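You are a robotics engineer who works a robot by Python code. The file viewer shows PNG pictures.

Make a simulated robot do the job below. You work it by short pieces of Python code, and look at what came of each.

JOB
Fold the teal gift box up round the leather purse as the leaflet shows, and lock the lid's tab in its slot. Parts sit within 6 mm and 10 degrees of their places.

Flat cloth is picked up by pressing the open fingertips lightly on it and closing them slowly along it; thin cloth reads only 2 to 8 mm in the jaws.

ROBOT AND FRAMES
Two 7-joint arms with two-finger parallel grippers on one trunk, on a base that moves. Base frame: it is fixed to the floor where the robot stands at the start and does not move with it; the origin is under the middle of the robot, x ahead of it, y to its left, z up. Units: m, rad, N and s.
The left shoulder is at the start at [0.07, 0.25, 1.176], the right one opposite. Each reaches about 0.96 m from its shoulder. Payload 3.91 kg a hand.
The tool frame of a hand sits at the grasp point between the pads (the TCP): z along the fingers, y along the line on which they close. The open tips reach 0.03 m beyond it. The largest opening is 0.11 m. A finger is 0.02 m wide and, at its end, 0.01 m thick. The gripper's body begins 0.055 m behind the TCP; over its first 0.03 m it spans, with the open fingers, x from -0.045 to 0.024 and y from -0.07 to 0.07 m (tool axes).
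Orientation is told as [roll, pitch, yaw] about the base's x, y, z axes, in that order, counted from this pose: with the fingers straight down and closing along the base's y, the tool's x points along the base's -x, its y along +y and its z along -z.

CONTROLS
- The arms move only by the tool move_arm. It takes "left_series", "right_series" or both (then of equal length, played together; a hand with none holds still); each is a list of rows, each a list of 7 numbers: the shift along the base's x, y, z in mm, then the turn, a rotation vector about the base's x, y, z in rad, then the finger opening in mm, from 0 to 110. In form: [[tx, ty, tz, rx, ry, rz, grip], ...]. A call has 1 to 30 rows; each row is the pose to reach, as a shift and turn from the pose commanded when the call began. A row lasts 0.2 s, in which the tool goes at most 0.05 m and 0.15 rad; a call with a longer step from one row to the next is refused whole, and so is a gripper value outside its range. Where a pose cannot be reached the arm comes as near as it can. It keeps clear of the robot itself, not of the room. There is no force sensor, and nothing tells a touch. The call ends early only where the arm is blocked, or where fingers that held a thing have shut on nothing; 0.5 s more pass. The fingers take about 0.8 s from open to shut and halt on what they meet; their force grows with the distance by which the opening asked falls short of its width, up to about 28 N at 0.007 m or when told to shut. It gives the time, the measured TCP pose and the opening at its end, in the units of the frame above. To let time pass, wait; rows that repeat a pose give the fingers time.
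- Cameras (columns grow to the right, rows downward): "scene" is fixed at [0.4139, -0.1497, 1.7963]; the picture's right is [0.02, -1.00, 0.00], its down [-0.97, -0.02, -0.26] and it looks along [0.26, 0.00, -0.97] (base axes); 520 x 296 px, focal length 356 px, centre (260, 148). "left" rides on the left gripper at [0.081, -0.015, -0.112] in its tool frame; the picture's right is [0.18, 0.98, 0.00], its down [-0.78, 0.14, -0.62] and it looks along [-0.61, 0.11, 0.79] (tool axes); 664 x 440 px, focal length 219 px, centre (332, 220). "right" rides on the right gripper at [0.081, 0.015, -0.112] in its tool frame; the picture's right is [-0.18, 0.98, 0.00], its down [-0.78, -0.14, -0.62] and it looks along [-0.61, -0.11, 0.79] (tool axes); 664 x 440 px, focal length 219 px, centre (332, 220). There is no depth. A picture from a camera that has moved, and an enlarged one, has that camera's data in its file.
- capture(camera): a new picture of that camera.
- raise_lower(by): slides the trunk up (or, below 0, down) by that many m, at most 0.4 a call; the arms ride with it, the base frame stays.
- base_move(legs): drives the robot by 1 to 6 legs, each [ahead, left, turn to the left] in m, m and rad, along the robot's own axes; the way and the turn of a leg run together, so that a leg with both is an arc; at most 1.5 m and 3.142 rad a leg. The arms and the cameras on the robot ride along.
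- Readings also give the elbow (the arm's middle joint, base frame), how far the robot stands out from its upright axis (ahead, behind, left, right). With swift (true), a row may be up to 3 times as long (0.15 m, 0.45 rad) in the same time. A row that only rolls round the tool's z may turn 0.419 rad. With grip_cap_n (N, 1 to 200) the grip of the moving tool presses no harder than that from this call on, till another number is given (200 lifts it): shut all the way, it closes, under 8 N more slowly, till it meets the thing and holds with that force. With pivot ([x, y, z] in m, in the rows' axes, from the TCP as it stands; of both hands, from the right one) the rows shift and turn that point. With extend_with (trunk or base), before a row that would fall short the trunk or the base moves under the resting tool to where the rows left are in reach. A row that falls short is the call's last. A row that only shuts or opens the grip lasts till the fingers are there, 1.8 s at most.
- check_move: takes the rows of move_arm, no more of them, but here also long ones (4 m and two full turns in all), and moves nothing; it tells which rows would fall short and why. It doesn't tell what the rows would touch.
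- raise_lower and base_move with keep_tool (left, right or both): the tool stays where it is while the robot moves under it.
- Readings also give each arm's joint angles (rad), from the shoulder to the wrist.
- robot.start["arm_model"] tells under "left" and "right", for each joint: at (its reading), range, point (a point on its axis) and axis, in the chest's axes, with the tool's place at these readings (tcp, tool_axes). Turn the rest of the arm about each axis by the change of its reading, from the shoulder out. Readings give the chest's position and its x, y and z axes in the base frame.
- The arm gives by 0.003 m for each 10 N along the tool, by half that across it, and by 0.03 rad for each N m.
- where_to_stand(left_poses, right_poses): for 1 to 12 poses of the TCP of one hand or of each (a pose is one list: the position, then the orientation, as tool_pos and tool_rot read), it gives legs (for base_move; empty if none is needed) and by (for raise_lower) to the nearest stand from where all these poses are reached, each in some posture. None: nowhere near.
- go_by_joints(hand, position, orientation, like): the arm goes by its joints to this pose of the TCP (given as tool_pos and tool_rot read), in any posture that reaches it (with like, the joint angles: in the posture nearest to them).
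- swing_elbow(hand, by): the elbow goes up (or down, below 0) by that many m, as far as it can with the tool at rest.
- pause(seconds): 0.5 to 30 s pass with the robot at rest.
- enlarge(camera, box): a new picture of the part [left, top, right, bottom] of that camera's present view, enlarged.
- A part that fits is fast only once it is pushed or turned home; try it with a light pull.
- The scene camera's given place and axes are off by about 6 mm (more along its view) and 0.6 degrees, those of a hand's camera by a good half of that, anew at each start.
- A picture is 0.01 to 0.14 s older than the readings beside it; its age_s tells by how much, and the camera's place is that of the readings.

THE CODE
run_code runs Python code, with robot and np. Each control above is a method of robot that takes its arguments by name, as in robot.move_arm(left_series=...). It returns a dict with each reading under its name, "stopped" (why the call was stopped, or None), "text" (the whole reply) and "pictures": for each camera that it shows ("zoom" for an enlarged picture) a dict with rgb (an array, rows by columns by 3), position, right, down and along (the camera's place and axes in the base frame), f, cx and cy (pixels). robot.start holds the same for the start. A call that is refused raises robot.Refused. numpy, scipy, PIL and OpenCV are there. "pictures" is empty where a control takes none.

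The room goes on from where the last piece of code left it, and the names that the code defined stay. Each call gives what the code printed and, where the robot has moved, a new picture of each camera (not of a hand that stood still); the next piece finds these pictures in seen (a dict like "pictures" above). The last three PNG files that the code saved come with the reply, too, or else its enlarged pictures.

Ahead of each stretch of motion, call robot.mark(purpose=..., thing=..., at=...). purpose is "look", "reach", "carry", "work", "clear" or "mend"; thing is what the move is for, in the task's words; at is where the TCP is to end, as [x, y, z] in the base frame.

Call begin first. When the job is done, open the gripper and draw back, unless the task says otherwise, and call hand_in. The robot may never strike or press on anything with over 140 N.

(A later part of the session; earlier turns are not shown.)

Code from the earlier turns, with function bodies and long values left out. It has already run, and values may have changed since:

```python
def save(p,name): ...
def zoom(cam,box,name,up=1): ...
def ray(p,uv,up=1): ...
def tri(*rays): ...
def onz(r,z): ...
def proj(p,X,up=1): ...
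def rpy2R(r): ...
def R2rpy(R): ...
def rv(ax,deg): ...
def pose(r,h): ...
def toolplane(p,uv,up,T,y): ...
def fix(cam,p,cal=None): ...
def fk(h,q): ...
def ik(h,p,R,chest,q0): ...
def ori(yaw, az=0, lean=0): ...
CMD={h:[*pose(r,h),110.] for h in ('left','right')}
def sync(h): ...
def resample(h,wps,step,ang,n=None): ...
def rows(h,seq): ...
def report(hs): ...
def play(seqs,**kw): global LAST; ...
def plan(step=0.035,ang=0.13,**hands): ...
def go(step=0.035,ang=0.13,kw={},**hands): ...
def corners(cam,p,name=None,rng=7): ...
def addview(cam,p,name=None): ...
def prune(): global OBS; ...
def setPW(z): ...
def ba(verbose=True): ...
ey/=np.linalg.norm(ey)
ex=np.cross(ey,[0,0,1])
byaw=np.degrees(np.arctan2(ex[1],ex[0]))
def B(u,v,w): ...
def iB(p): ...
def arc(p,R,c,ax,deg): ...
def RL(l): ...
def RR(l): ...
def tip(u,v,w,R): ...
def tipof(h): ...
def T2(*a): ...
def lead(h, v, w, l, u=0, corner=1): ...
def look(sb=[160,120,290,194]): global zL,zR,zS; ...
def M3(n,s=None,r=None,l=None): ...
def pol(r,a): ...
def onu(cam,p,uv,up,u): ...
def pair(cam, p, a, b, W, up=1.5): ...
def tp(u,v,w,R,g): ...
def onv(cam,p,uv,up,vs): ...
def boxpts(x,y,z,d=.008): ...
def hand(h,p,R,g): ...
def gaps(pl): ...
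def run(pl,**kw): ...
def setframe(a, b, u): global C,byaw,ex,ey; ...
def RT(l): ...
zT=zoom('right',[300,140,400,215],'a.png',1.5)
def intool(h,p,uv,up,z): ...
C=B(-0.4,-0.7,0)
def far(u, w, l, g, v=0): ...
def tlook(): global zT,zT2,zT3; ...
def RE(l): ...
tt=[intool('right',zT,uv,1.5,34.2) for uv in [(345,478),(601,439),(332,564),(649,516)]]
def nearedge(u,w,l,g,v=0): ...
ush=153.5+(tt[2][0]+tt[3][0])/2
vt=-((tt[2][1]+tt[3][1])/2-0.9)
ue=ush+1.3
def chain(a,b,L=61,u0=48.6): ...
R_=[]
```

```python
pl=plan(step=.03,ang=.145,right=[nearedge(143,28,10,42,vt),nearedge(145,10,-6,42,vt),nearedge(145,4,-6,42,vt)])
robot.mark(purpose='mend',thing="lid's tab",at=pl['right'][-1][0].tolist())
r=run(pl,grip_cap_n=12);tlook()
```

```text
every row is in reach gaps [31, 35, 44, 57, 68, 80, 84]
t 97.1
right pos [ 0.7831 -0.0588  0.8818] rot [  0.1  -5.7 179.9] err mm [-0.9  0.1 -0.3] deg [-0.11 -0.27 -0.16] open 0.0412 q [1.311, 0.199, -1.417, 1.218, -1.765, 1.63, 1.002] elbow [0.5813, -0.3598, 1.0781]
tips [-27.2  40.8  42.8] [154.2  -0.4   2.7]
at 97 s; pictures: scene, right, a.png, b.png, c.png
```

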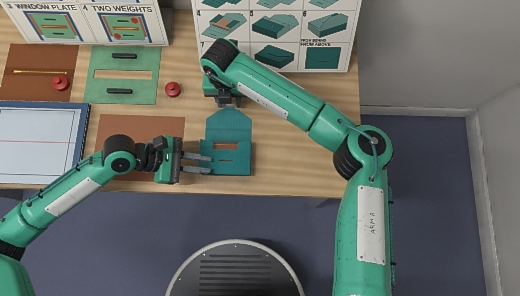

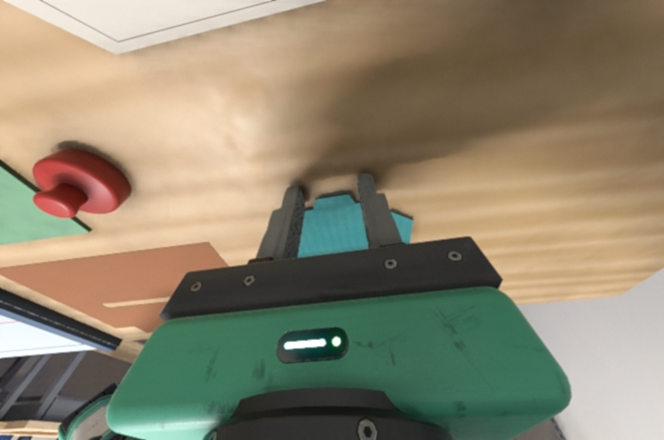

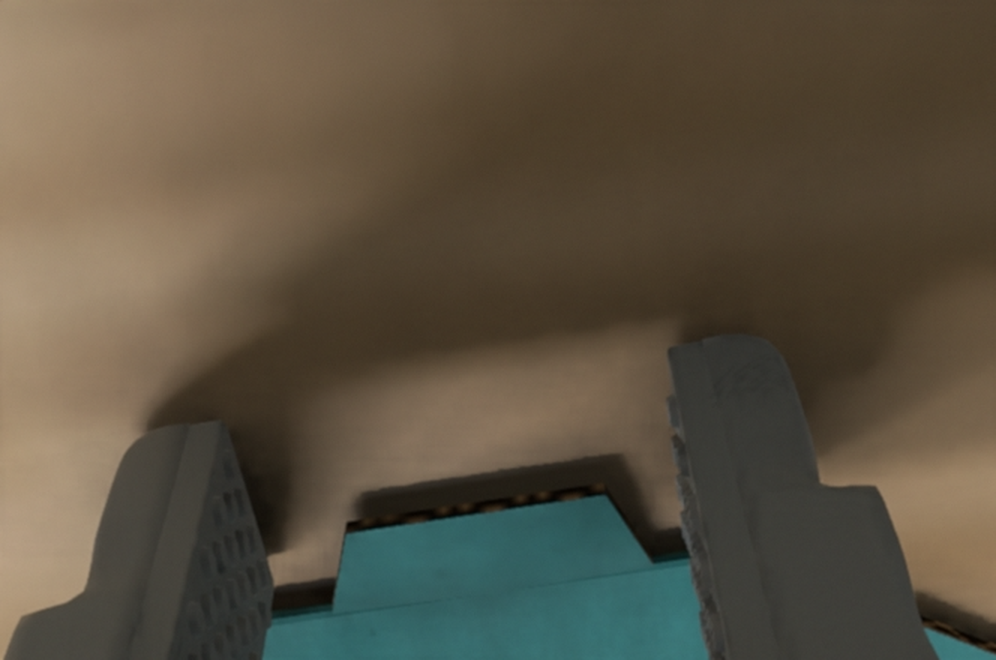

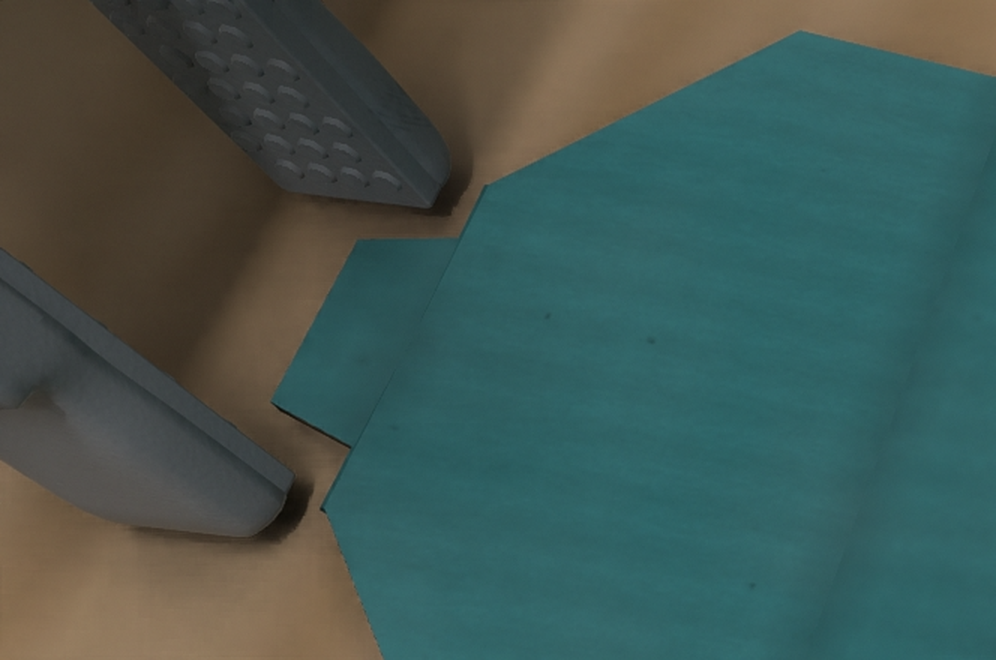

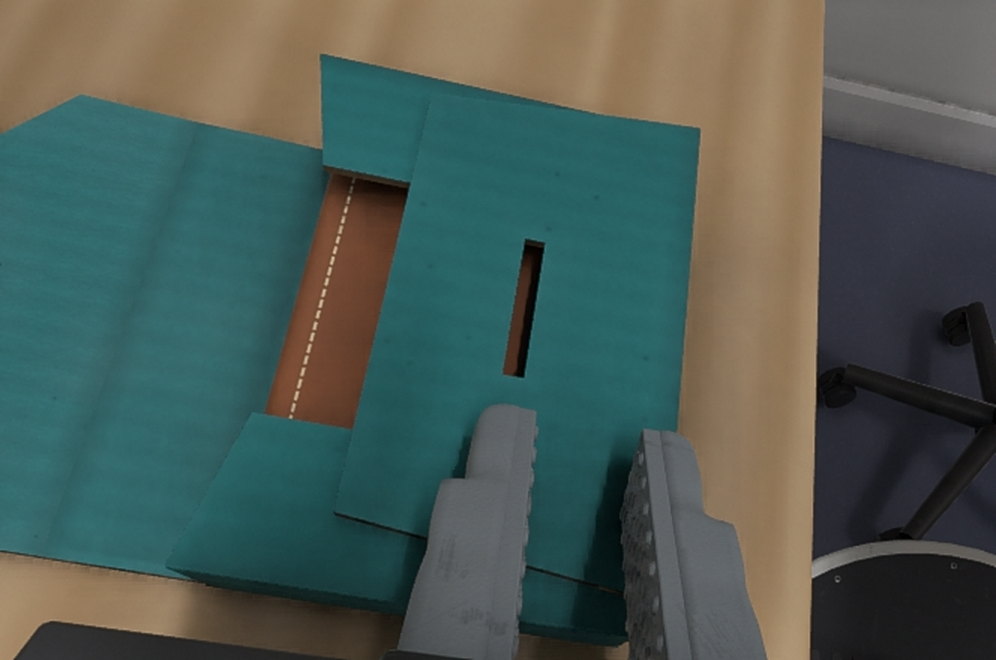

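```python
print([intool('right',zT,uv,1.5,27.5) for uv in [(345,534),(607,495),(334,609),(654,561)]])
R_=[nearedge(143.5,2.2,-2.5,38,-0.6),nearedge(142.8,0.7,0,37,-0.6),nearedge(142.8,0.7,0,24,-0.6)]
for a,b in [(3,3),(7,6),(12,9),(18,13),(25,17),(31,20)]:
    u,w=chain(a,b,60.5,47.9);R_.append(nearedge(u,w-3.3,0,24,-0.6))
robot.mark(purpose='work',thing='gift box back wall and lid',at=R_[-1][0].tolist())
r=run({'right':R_})
zT=zoom('right',[250,120,420,240],'a.png',1.5);zL=zoom('left',[40,0,400,240],'c.png',1.5)
```

```text
[array([ -2.1, -11.1,  27.5]), array([-2.2, 14.7, 27.5]), array([-10.6, -14.1,  27.5]), array([-10.6,  18.3,  27.5])]
every row is in reach gaps [77, 72, 72, 72, 71, 68, 65, 64, 63]
t 99.9
right pos [ 0.7525 -0.0592  0.9419] rot [ -0.1   0.3 179.9] err mm [ 1.2 -0.1  0.2] deg [ 0.06 -0.34 -0.23] open 0.0311 q [1.37, 0.281, -1.393, 1.468, -1.784, 1.663, 1.162] elbow [0.5824, -0.392, 1.1029]
tips [-27.5  40.8  42.8] [126.8  -0.7  62.6]
at 100 s; pictures: scene, right, a.png, c.png
```

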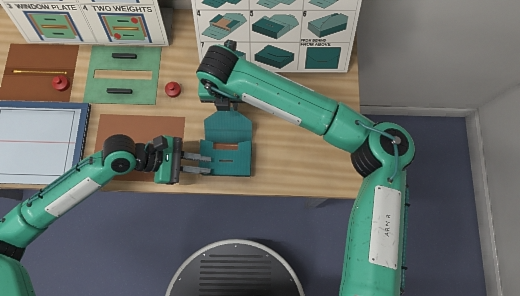

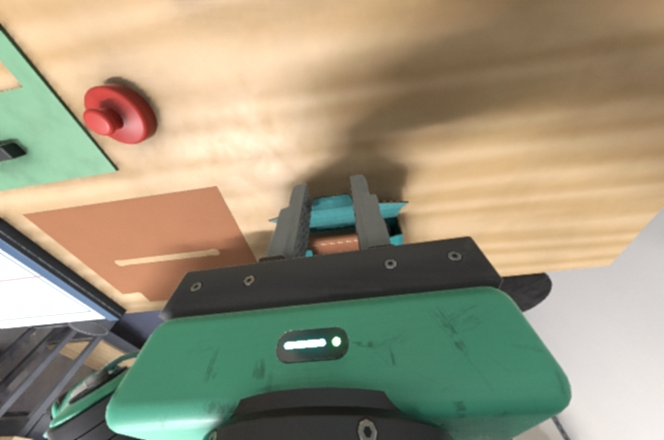

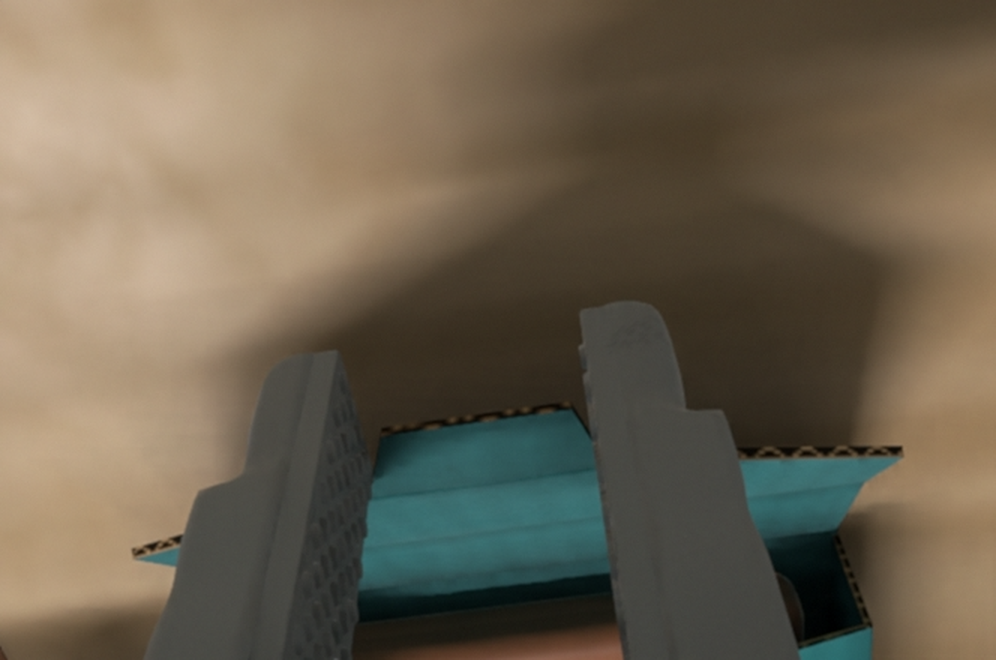

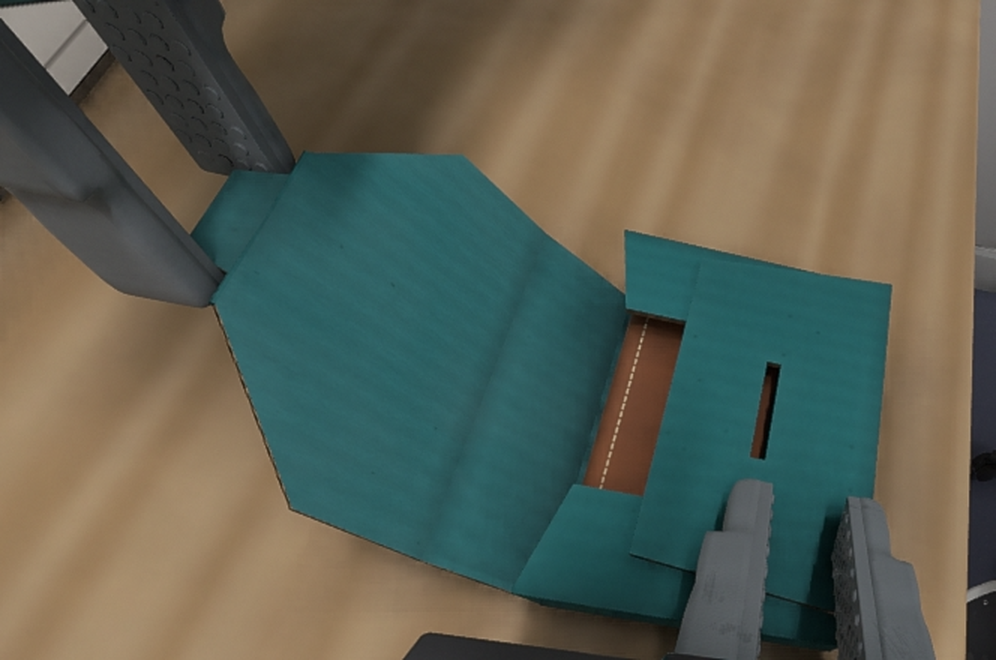

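```python
for z in (24,26,28,30): print(z,[intool('right',zT,uv,1.5,z) for uv in [(381,437),(571,409),(480,483)]])
zT2=zoom('left',[70,30,190,130],'b.png',1.5)
print(onv('left',zL,(291,508),1.5,[63.3]),onv('left',zL,(464,156),1.5,[-63.3]),onv('left',zL,(215,303),1.5,[25.5]),onv('left',zL,(304,152),1.5,[-25.5]),onv('left',zL,(418,557),1.5,[63.5]))
```

```text
24 [array([ -0.4, -10.6,  24. ]), array([-0.6, 14.9, 24. ]), array([-10.1,   1.1,  24. ])]
26 [array([ -1.6, -11. ,  26. ]), array([-1.8, 14.8, 26. ]), array([-11.4,   0.8,  26. ])]
28 [array([ -2.8, -11.4,  28. ]), array([-3. , 14.8, 28. ]), array([-12.8,   0.6,  28. ])]
30 [array([ -4.1, -11.8,  30. ]), array([-4.3, 14.7, 30. ]), array([-14.2,   0.3,  30. ])]
[array([89.2, 63.3, 51.5])] [array([ 89.3, -63.3,  47. ])] [array([108.1,  25.5,  69.2])] [array([109.3, -25.5,  68. ])] [array([70. , 63.5, 32.1])]
at 100 s; pictures: b.png
```

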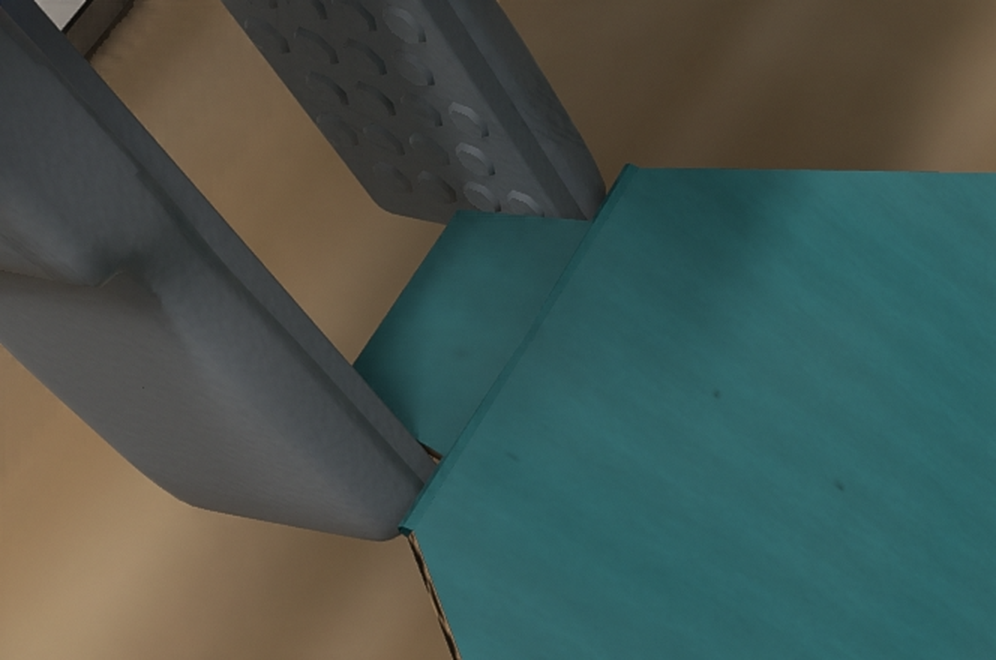

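```python
def sh(a,b,L=58.5):
    u,w=chain(a,b,L,47.9);p=np.radians(a+b);return np.array([u+.8*np.sin(p),w+.6-.8*np.cos(p)])
R_=[nearedge(113.5,62.8,0,36,-0.6),nearedge(111.5,63.5,0,36,-0.6)]
for a,b in [(42,20),(53,22),(64,25)]:
    u,w=sh(a,b);R_.append(nearedge(u,w-6,0,36,-0.6))
for a,b,L,l in [(75,26,53,-2),(84,27,53,-4),(89,31,53,-6),(90,38,53.5,-8),(90,44,55,-10)]:
    R_.append(nearedge(*sh(a,b,L),l,36,-0.6))
robot.mark(purpose='work',thing='gift box back wall and lid',at=R_[-1][0].tolist())
r=run({'right':R_})
zT=zoom('right',[220,90,450,250],'a.png',1.5);zL=zoom('left',[120,0,440,230],'c.png',1.5)
```

```text
every row is in reach gaps [62, 62, 62, 52, 37, 30, 27, 28, 28, 27]
t 102.3
right pos [ 0.6514 -0.059   0.9542] rot [  0.3  -9.6 179.7] err mm [0.2 0.3 1. ] deg [-0.28 -0.37 -0.3 ] open 0.0362 q [1.36, 0.333, -1.393, 1.7, -1.593, 1.742, 1.367] elbow [0.5732, -0.4107, 1.099]
tips [-27.5  40.8  42.8] [20.5 -0.5 75.3]
at 102 s; pictures: scene, right, a.png, c.png
```

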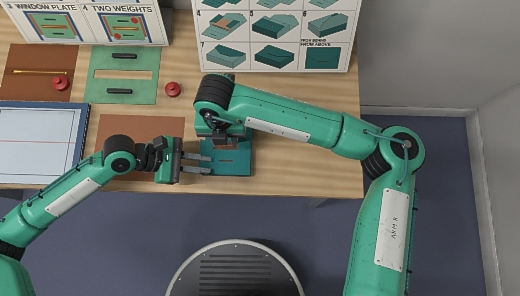

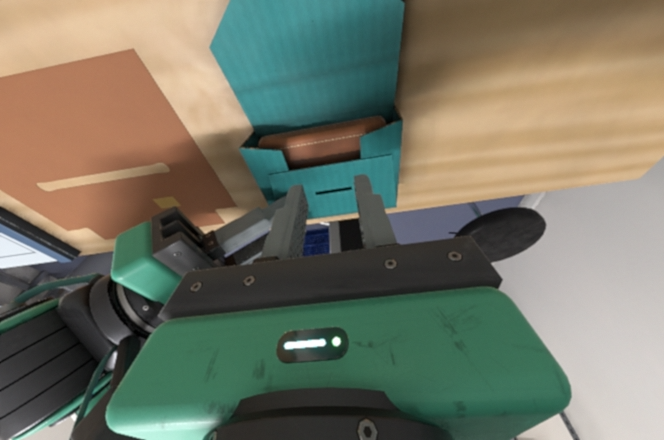

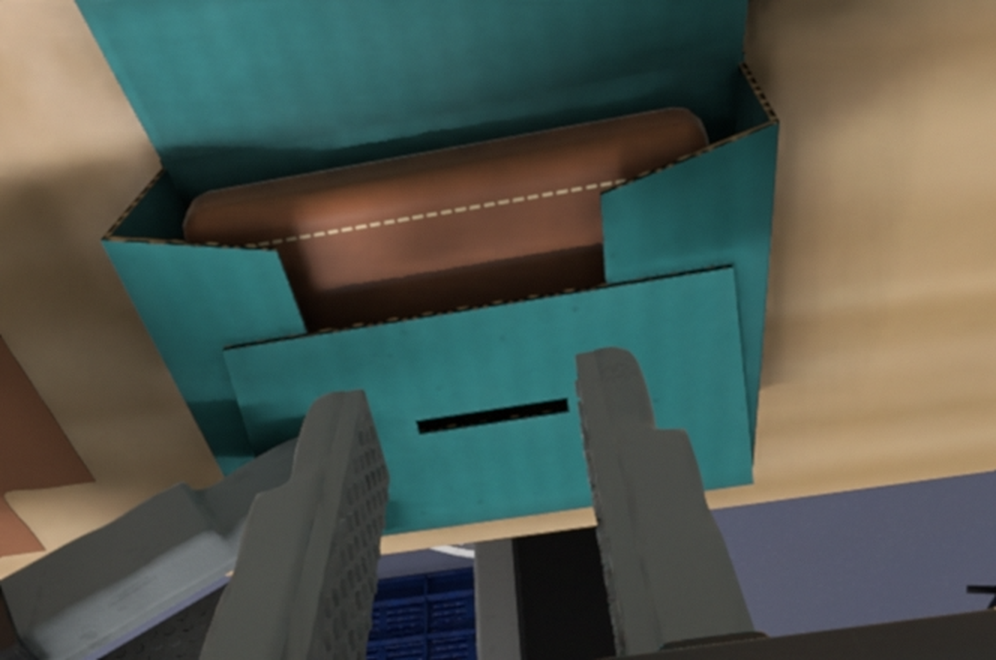

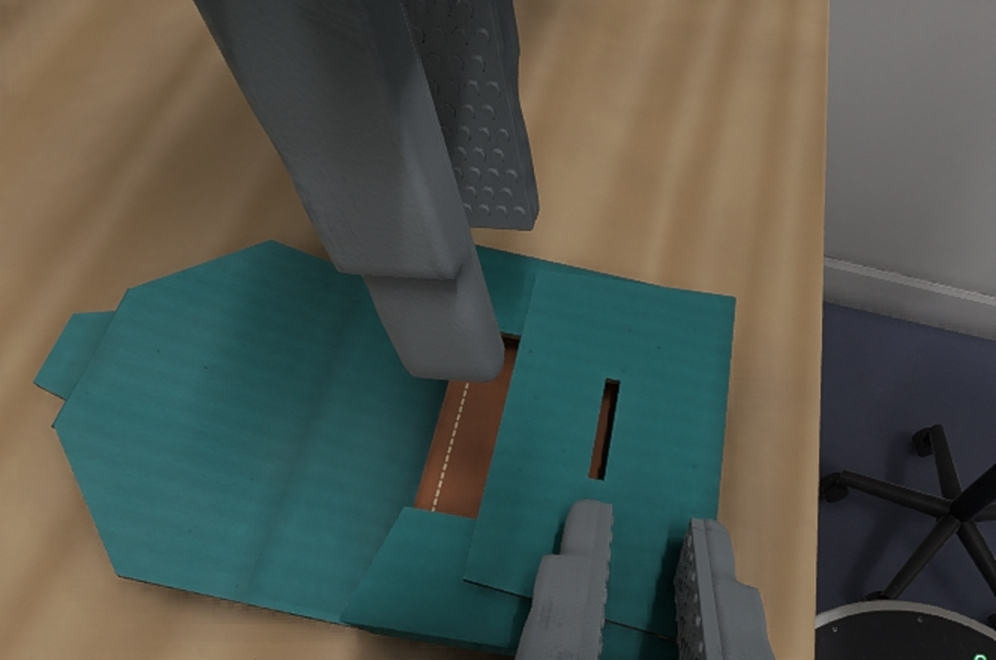

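```python
print(onv('left',zL,(34,384),1.5,[12.9]),onv('left',zL,(73,314),1.5,[-12.9]),onv('left',zL,(52,427),1.5,[25.5]),onv('left',zL,(128,288),1.5,[-25.5]),onv('left',zL,(118,575),1.5,[63.3]))
# box state from the right camera, seen from behind
print([onu('right',zT,uv,1.5,45.3) for uv in [(163,168),(103,240),(743,62),(778,122)]])
pl=plan(step=.035,ang=.145,right=[nearedge(100,60,-6,42,-.6),nearedge(140,36,-1,42,-.6),nearedge(144,24,0,42,-.6)])
robot.mark(purpose='mend',thing="lid's tab",at=pl['right'][-1][0].tolist())
r=run(pl);tlook()
```

```text
[array([142.4,  12.9,  25.5])] [array([142.8, -12.9,  25.2])] [array([132.7,  25.5,  25.9])] [array([132.2, -25.5,  25.7])] [array([104.3,  63.3,  22.7])]
[array([45.3, 62.5, -0.7]), array([45.3, 69.2, 28.3]), array([ 45.3, -64.4,   5. ]), array([ 45.3, -64.2,  33.7])]
every row is in reach gaps [28, 42, 56, 61, 71, 73]
t 104.1
right pos [ 0.7822 -0.0609  0.9047] rot [ -0.2   0.1 179.9] err mm [ 2.3 -1.8  1.4] deg [ 0.17 -0.11 -0.17] open 0.0423 q [1.36, 0.243, -1.454, 1.33, -1.789, 1.58, 1.077] elbow [0.5819, -0.3772, 1.0965]
tips [-27.4  40.9  42.8] [156.4  -2.3  25.4]
at 104 s; pictures: scene, right, a.png, b.png, c.png
```

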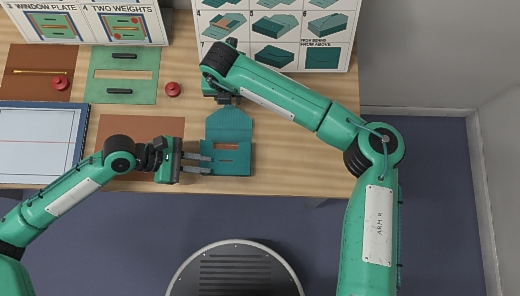

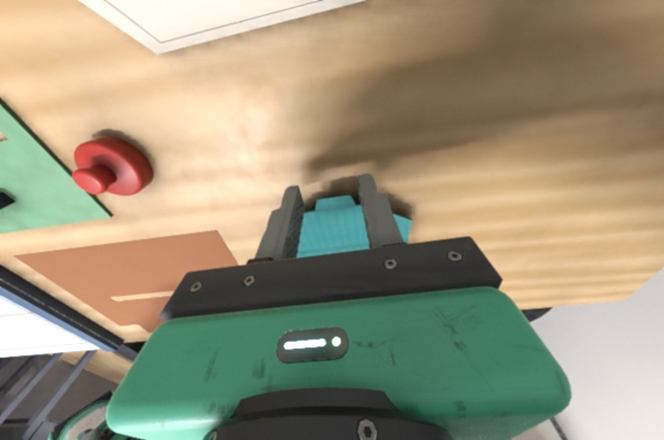

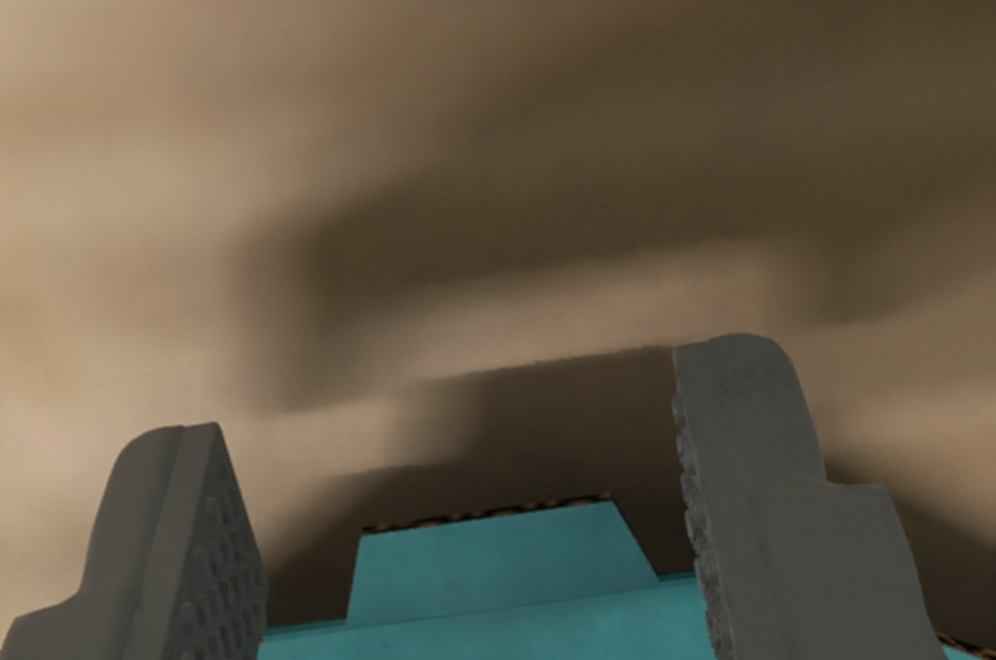

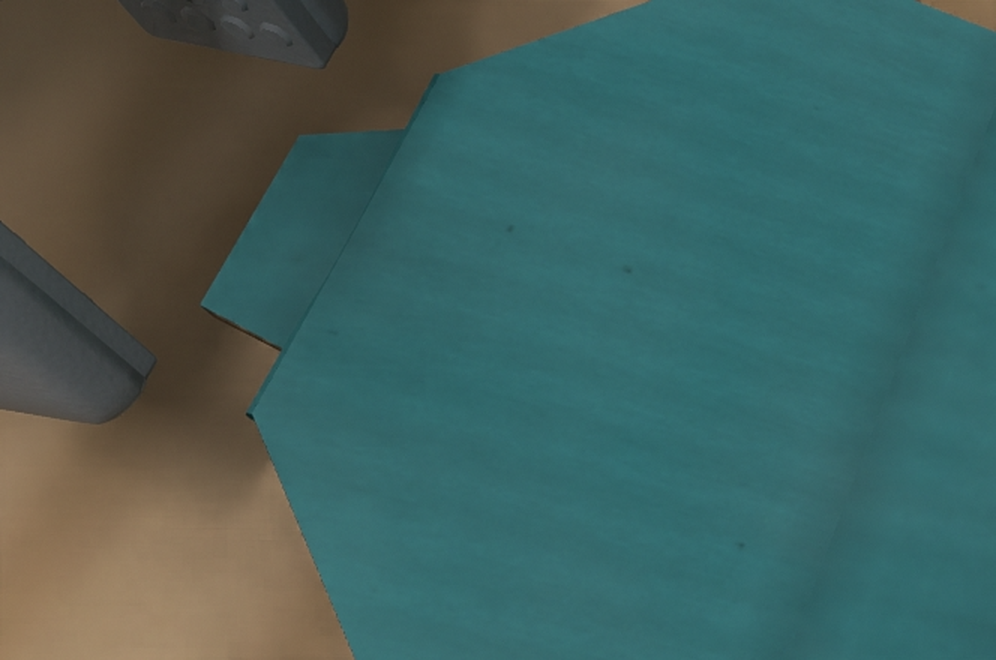

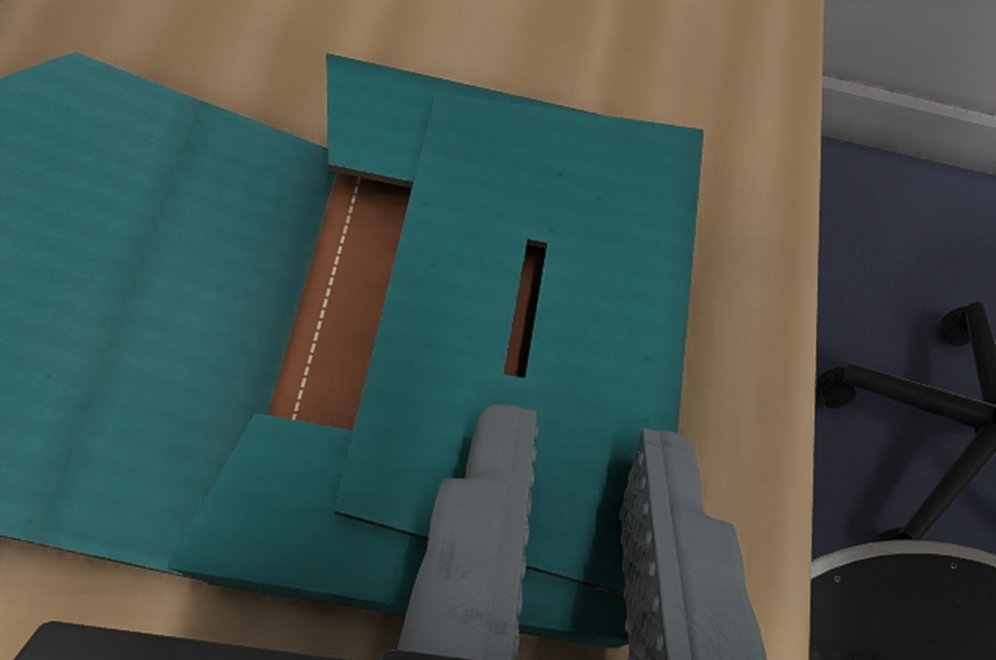

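```python
for z in (29,31,33,35): print(z,[intool('right',zT,uv,1.5,z) for uv in [(361,535),(611,501),(346,619),(658,576)]])
R_=[nearedge(142.5,15,0,42,-1),nearedge(141,7,0,38,-1)]
r=run({'right':R_});zT=zoom('right',[270,165,400,251],'a.png',1.5);zT2=zoom('left',[80,70,220,163],'b.png',1.5)
```

```text
29 [array([ -4.5, -11.7,  29. ]), array([-5. , 12.9, 29. ]), array([-14. , -15.3,  29. ]), array([-14.5,  16.4,  29. ])]
31 [array([ -5.7, -12. ,  31. ]), array([-6.3, 12.9, 31. ]), array([-15.4, -15.8,  31. ]), array([-15.9,  16.4,  31. ])]
33 [array([ -6.9, -12.4,  33. ]), array([-7.5, 12.9, 33. ]), array([-16.8, -16.2,  33. ]), array([-17.3,  16.5,  33. ])]
35 [array([ -8.2, -12.8,  35. ]), array([-8.7, 12.8, 35. ]), array([-18.2, -16.6,  35. ]), array([-18.6,  16.5,  35. ])]
every row is in reach gaps [72, 71]
t 105.1
right pos [ 0.7782 -0.0596  0.8875] rot [ -0.2   0.  179.9] err mm [ 1.3 -0.1  1.2] deg [ 0.17 -0.   -0.17] open 0.0385 q [1.337, 0.244, -1.466, 1.333, -1.805, 1.559, 1.082] elbow [0.5824, -0.3776, 1.084]
tips [-27.4  40.9  42.8] [152.3  -1.    8.2]
at 105 s; pictures: scene, right, a.png, b.png
```

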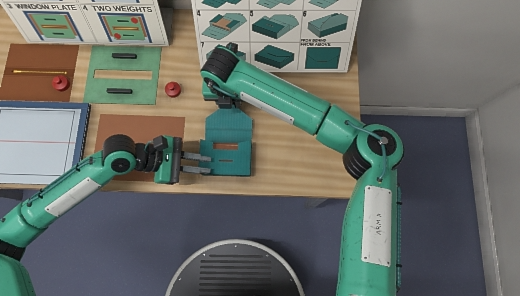

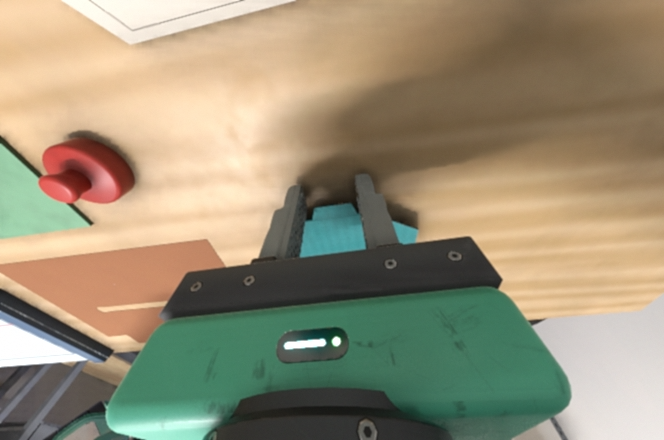

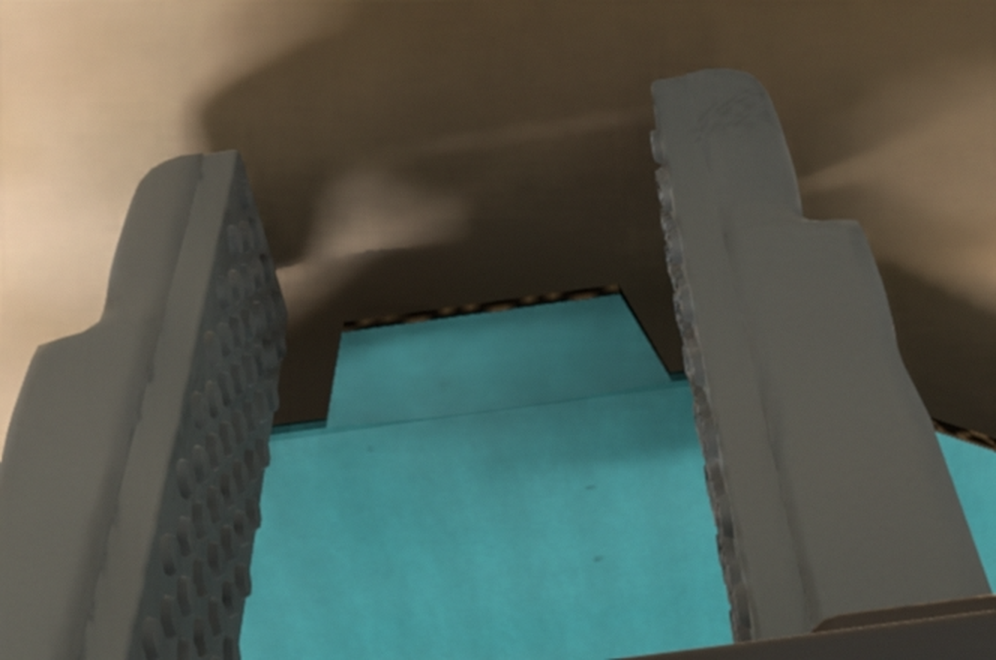

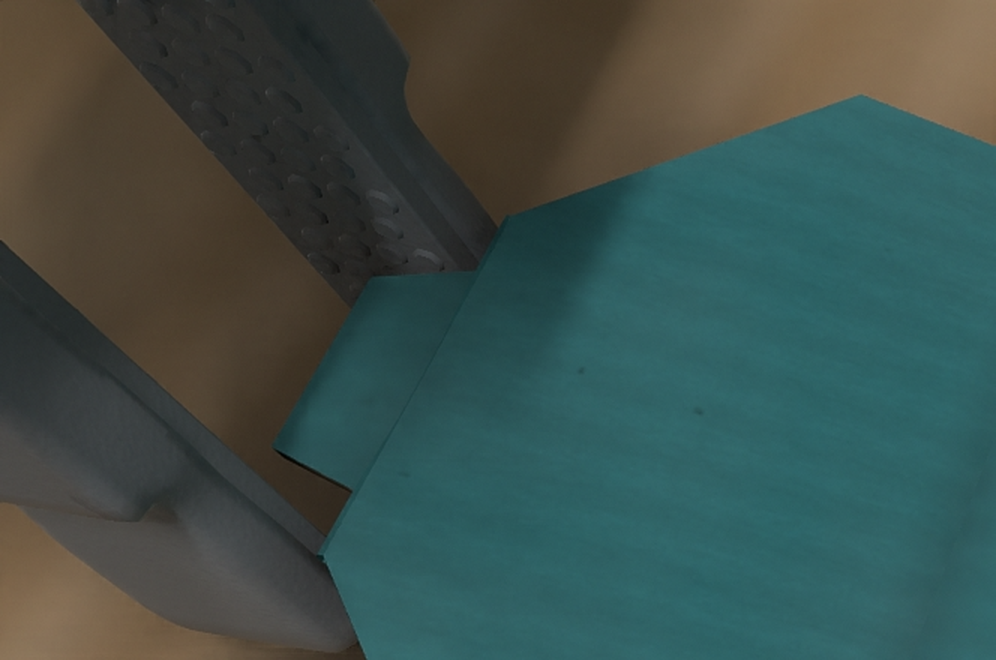

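```python
for z in (12,14,16,18): print(z,[intool('right',zT,uv,1.5,z) for uv in [(341,333),(619,294),(327,427),(670,378)]])
t_=[intool('right',zT,uv,1.5,15.5) for uv in [(327,427),(670,378)]];ush=151+(t_[0][0]+t_[1][0])/2;print(ush)
vt=-0.8;ue=ush+0.8;rad=np.hypot(ue-47.4,20.8-1.7);a0=np.degrees(np.arctan2(20.8-1.7,ue-47.4));print(rad,a0)
R_=[nearedge(ue,7,0,37,vt),nearedge(ue,7,0,24,vt)]
for a,dr,l in [(a0+4,0,2),(24,.15,5),(33,.4,8),(42,.7,9),(50,1,9),(54,1.1,9)]:
    r_=rad-dr;u=47.4+r_*np.cos(np.radians(a));w=1.7+r_*np.sin(np.radians(a))
    R_.append(nearedge(u+13.8*np.sin(np.radians(l)),w-13.8*np.cos(np.radians(l)),l,24,vt))
R_.append((*R_[-1][:2],35))
robot.mark(purpose='work',thing='gift box back wall and lid',at=R_[-1][0].tolist())
r=run({'right':R_})
zT=zoom('right',[250,130,420,250],'a.png',1.5);zL=zoom('left',[40,0,400,240],'c.png',1.5)
```

```text
12 [array([ -0.6, -10.3,  12. ]), array([-0.9, 14.6, 12. ]), array([-10.8, -14. ,  12. ]), array([-10.9,  18.1,  12. ])]
14 [array([ -1.9, -10.7,  14. ]), array([-2.3, 14.6, 14. ]), array([-12.3, -14.5,  14. ]), array([-12.4,  18.1,  14. ])]
16 [array([ -3.3, -11.1,  16. ]), array([-3.6, 14.6, 16. ]), array([-13.8, -14.9,  16. ]), array([-13.9,  18.2,  16. ])]
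18 [array([ -4.6, -11.6,  18. ]), array([-5. , 14.6, 18. ]), array([-15.3, -15.4,  18. ]), array([-15.4,  18.2,  18. ])]
137.55
92.93391469210798 11.86008080153007
every row is in reach gaps [68, 68, 65, 58, 50, 47, 47, 48, 48]
t 107.6
right pos [ 0.7367 -0.0608  0.9437] rot [  0.    9.3 179.8] err mm [ 2.1 -1.5  0.8] deg [-0.   -0.28 -0.29] open 0.0348 q [1.4, 0.326, -1.461, 1.628, -1.89, 1.588, 1.285] elbow [0.5786, -0.4117, 1.1126]
tips [-27.6  40.8  42.8] [115.7  -2.3  64.8]
at 108 s; pictures: scene, right, a.png, c.png
```

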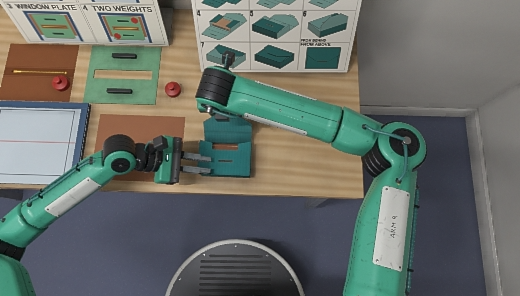

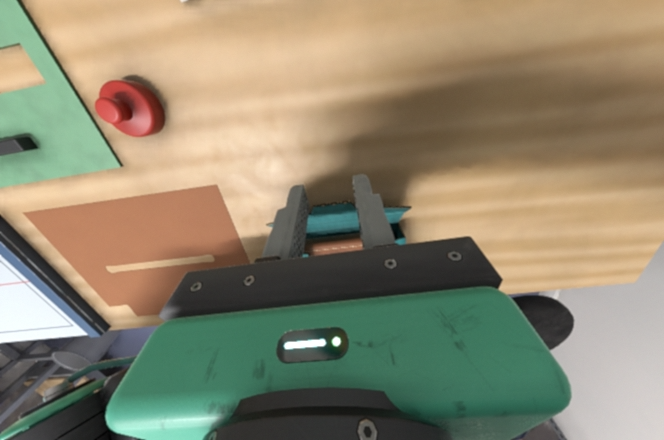

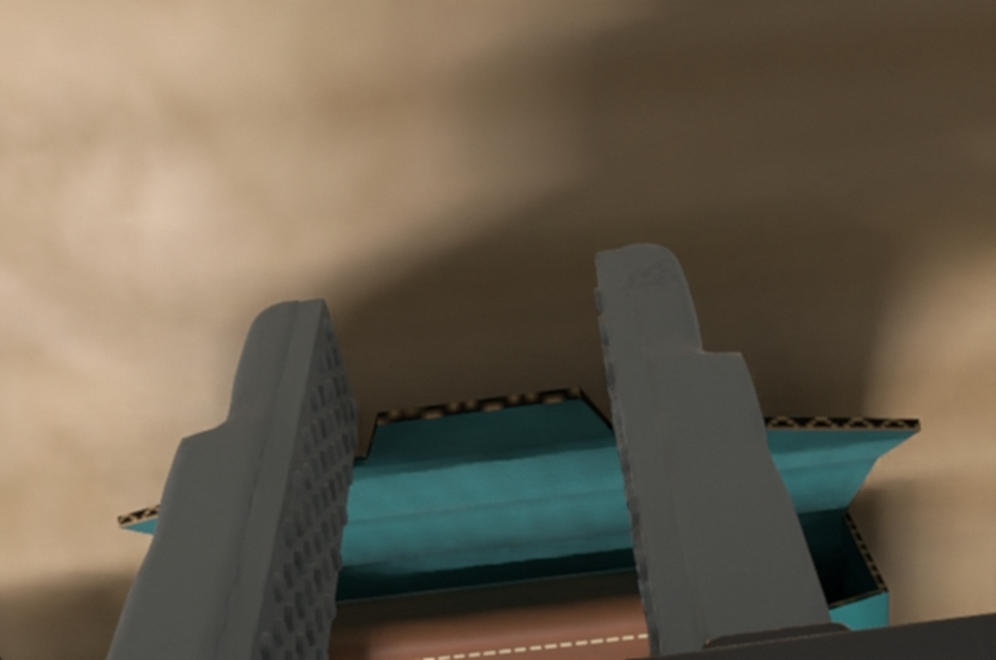

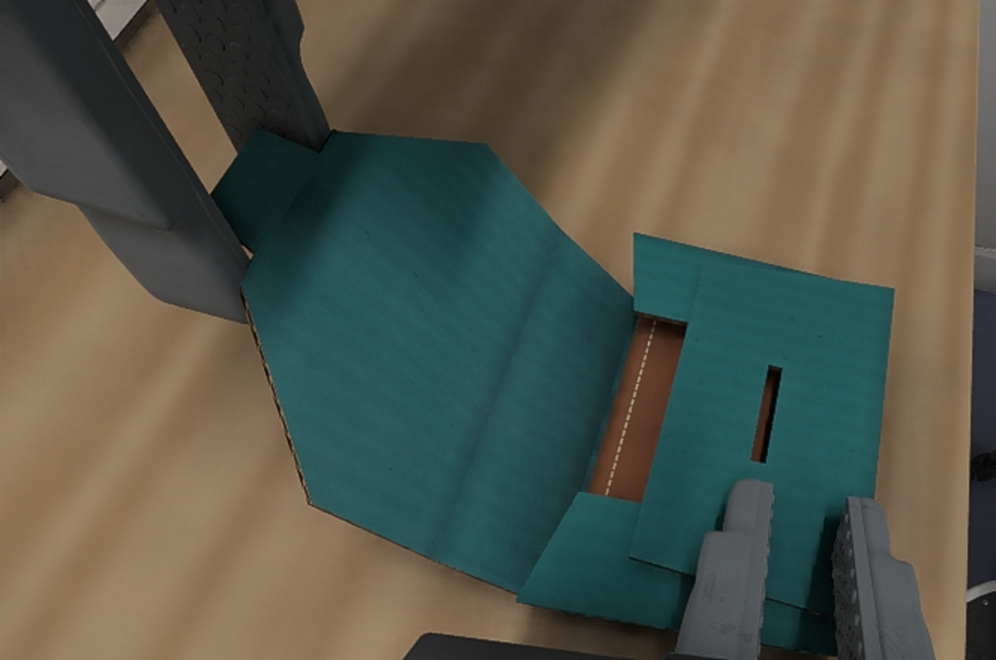

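```python
def sh(a,b,L=58.5):
    u,w=chain(a,b,L,46.4);p=np.radians(a+b);return np.array([u+.8*np.sin(p),w-.8*np.cos(p)])
R_=[]
for a,b,l in [(50,17,5),(58,20,1),(67,22,-2)]:
    u,w=sh(a,b);R_.append(nearedge(u+11*np.sin(np.radians(l)),w-11,l,35,vt))
for a,b,L,l in [(77,23,48,-5),(86,24,48,-8),(90,30,49,-11),(90,38,50,-13),(90,46,52,-15)]:
    R_.append(nearedge(*sh(a,b,L),l,35,vt))
robot.mark(purpose='work',thing='gift box back wall and lid',at=R_[-1][0].tolist())
r=run({'right':R_})
zT=zoom('right',[220,60,450,250],'a.png',1.5);zL=zoom('left',[140,20,400,230],'c.png',1.5);zS=zoom('scene',[185,130,275,182],'b.png',2)
```

```text
every row is in reach gaps [49, 45, 38, 32, 29, 28, 28, 28]
t 109.7
right pos [ 0.6544 -0.0608  0.9489] rot [  0.2 -14.7 179.9] err mm [ 1.5 -1.3  1.1] deg [-0.17 -0.33 -0.19] open 0.0346 q [1.346, 0.323, -1.386, 1.639, -1.532, 1.763, 1.326] elbow [0.5766, -0.4062, 1.0921]
tips [-27.5  40.6  42.8] [20.9 -2.2 70.6]
at 110 s; pictures: scene, right, a.png, c.png, b.png
```

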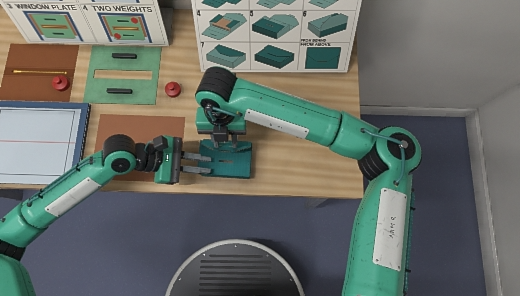

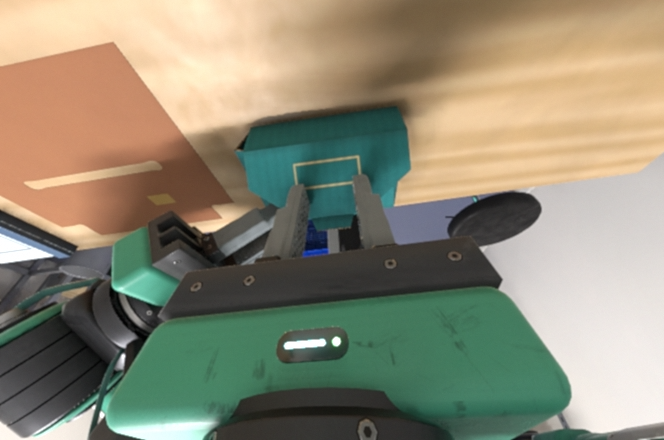

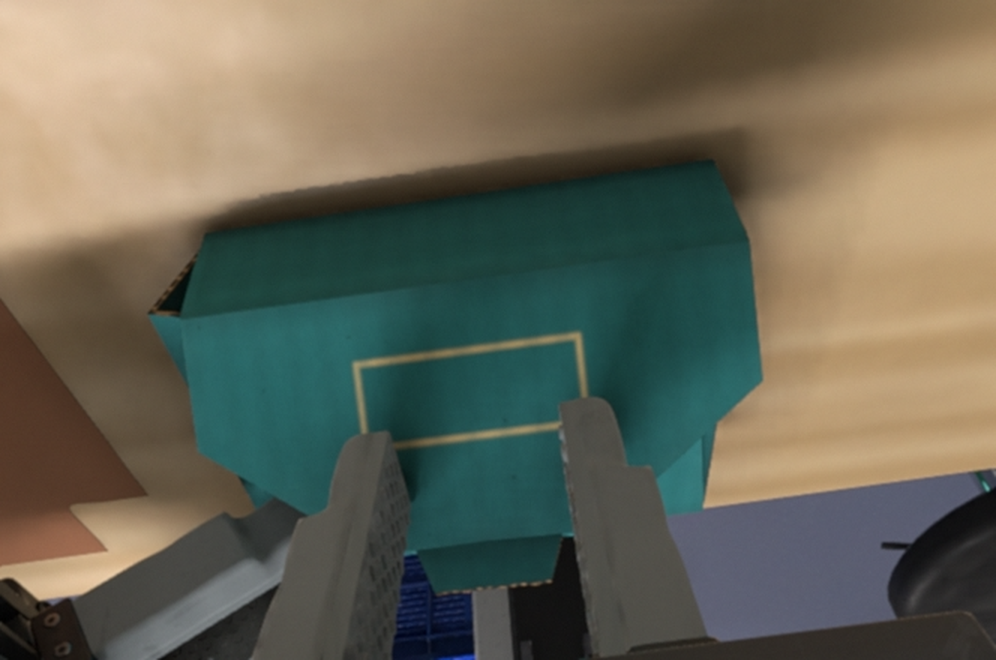

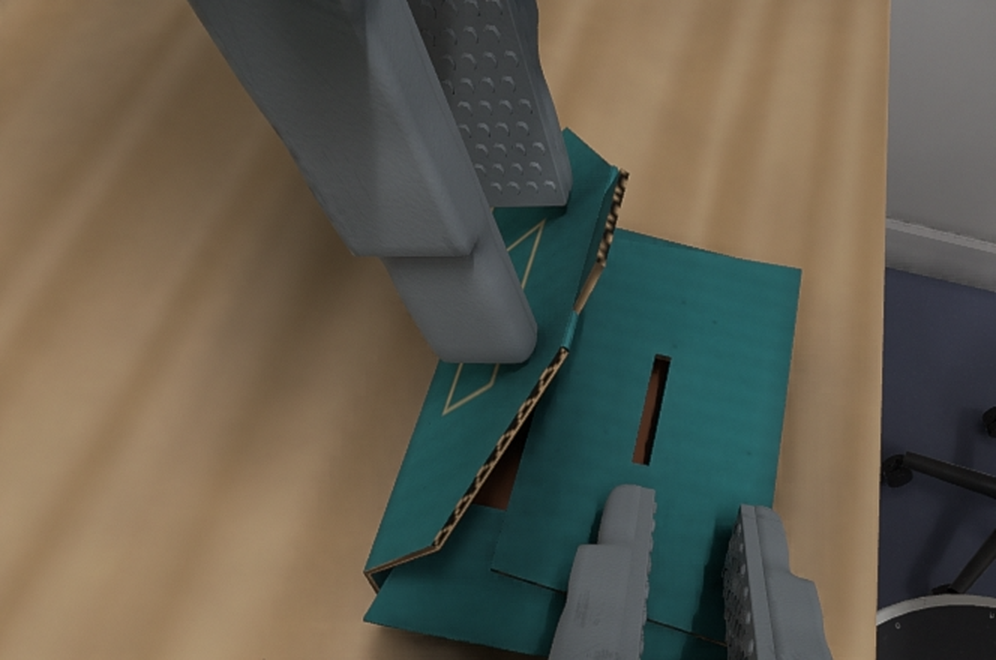

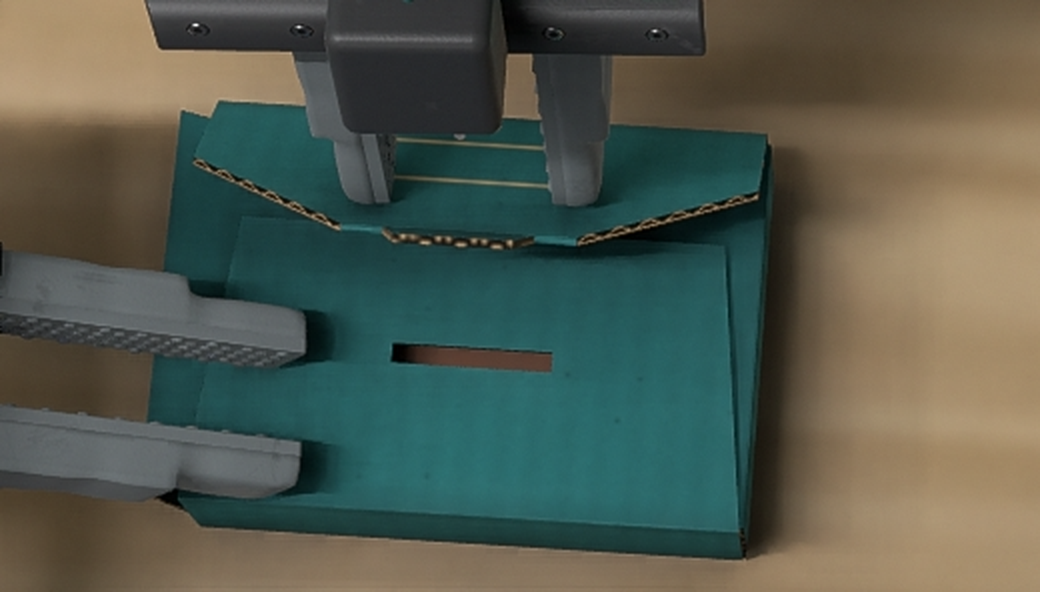

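```python
M3('lidCL',(219,100),(181,319),(365,571));M3('lidCR',(767,134),(750,238));M3('lidSL',(197,158),(197,451),(433,546));M3('lidSR',(759,192),(762,378),(567,127))
M3('lidTL',(341,225),None,(561,348));M3('lidTR',(579,239),None,(616,166));M3('tabTL',(398,234),(436,593),(598,262));M3('tabTR',(517,241),(553,579),(622,170))
M3('wLF',(181,111),(148,314),(363,621));M3('frL',(241,216),None,(492,570));M3('crR',(738,531),None,(801,269));M3('slotNL',(390,363),None,(650,465));M3('slotFR',(553,353),None,(655,354))
print('back bottom',pair('right',zT,(203,234),(713,160),0.001) if 0 else '',[onv('right',zT,a,1.5,[v]) for a,v in [((203,234),62),((713,160),-65)]])
print('front bottom',[iB(onz(ray(fix('scene',zS),uv,2),C[2]+.0015)) for uv in [(200,526),(740,559)]])
```

```text
lidCL [58.5 55.4  1.8] [12.6, 8.2, 8.6]
lidCR [ 238.3  -47.8 -404.9] [75.3, 75.3]
lidSL [45.  44.5 13.4] [26.5, 26.6, 8.1]
lidSR [ 68.6 -14.6  74.7] [72.8, 125.9, 59.2]
lidTL [ 4.2 25.8 80.4] [0.3, 0.3]
lidTR [  1.1 -26.2  80.3] [0.3, 0.3]
tabTL [ 44.3 -10.9  35. ] [42.7, 71.6, 46.8]
tabTR [ 52.9 -20.4  47.6] [44.2, 94.9, 59.8]
wLF [54.5 64.   3.2] [12.4, 10.8, 2.7]
frL [16.8 54.9 36. ] [0.1, 0.1]
crR [-54.4 -60.9  34.7] [0.2, 0.2]
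slotNL [-16.9  19.1  36.1] [0.3, 0.3]
slotFR [-13.9 -17.8  34.8] [0.2, 0.2]
back bottom  [[array([45.7, 62. ,  0.4])], [array([ 40., -65.,   2.])]]
front bottom [array([-49.3,  66.2,   1.5]), array([-55.4, -60.3,   1.5])]
at 110 s; pictures: none, as the robot has not moved
```

```python
zR=zT
a=onz(ray(fix('scene',zS),(200,526),2),C[2]+.0015);b=onz(ray(fix('scene',zS),(740,559),2),C[2]+.0015)
Cold,exold,eyold,byold=C.copy(),ex.copy(),ey.copy(),byaw
setframe(a,b,-47.3)
M3('lidCL',(219,100),(181,319),(365,571));M3('lidCR',(767,134),(750,238));M3('lidSL',(197,158),(197,451),(433,546));M3('lidSR',(759,192),(762,378),(567,127))
M3('lidTL',(341,225),None,(561,348));M3('lidTR',(579,239),None,(616,166));M3('tabTL',(398,234),(436,593),(598,262));M3('tabTR',(517,241),(553,579),(622,170))
M3('wLF',(181,111),(148,314),(363,621));M3('frL',(241,216),None,(492,570));M3('crR',(738,531),None,(801,269));M3('slotNL',(390,363),None,(650,465));M3('slotFR',(553,353),None,(655,354))
print('back bottom',[onu('right',zT,a,1.5,47.3) for a in [(203,234),(713,160)]])
print(tipof('left'),tipof('right'))
```

```text
frame [ 0.6207 -0.058   0.8493] -2.6876502108658773 0.1266787495907398
lidCL [46.8 62.5 35.9] [0.7, 0.6, 0.9]
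lidCR [ 46.8 -64.1  34.4] [0.0, 0.0]
lidSL [27.1 62.6 58. ] [0.4, 0.9, 0.8]
lidSR [ 26.8 -64.2  58. ] [0.2, 1.1, 1.0]
lidTL [ 8.1 25.6 80.4] [0.3, 0.3]
lidTR [  7.6 -26.6  80.3] [0.3, 0.3]
tabTL [ 4.5 11.9 88.9] [0.1, 0.8, 0.7]
tabTR [  4.5 -14.   88.6] [0.0, 0.6, 0.6]
wLF [45.6 72.3 29.8] [0.7, 0.5, 0.7]
frL [19.3 55.3 36. ] [0.1, 0.1]
crR [-46.2 -63.9  34.7] [0.2, 0.2]
slotNL [-12.6  17.9  36.1] [0.3, 0.3]
slotFR [ -7.9 -18.9  34.8] [0.2, 0.2]
back bottom [array([47.3, 64.1, -0.6]), array([ 47.3, -64. ,   0.1])]
[-24.3  38.8  42.8] [26.2 -1.6 70.6]
at 110 s; pictures: none, as the robot has not moved
```

```python
CMD['right'][0]=CMD['right'][0]+np.array([.0013,-.0009,.0009])
p,R,g=CMD['left'];L_=[(p-[0,0,.0015],R,g)]
vt=-0.8
R_=[nearedge(u,w,l,36,vt) for u,w,l in [(16.3,73,-15),(12,69.5,-14),(7,66,-13),(1,67,-12),(-3.5,68.8,-12),(-8.8,70,-12)]]
robot.mark(purpose='reach',thing="lid's tab",at=R_[-1][0].tolist())
r=run({'left':L_,'right':R_})
def look3():
    global zR,zL,zS
    zR=zoom('right',[220,60,450,250],'a.png',1.5);zL=zoom('left',[190,30,400,200],'c.png',1.5);zS=zoom('scene',[185,130,275,182],'b.png',2)
look3()
```

```text
every row is in reach gaps [29, 27, 22, 20, 21, 21]
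t 111.3
left pos [0.5986 0.0079 0.9077] rot [ 0.6 58.4 90.5] err mm [ 0.6 -0.5  2. ] deg [-0.44  0.33 -0.09] open 0.0187 q [0.611, 0.757, -0.869, 2.059, 1.576, -0.962, 2.429] elbow [0.3829, 0.4629, 0.9358]
right pos [ 0.6265 -0.0585  0.948 ] rot [  0.1 -11.6 176.9] err mm [-1.4  0.7  1.4] deg [-0.07 -0.37 -0.37] open 0.0349 q [1.335, 0.349, -1.393, 1.759, -1.573, 1.73, 1.459] elbow [0.5696, -0.4189, 1.0904]
tips [-24.1  39.3  42.7] [-0.3 -0.2 69.3]
at 111 s; pictures: scene, right, a.png, c.png, b.png
```

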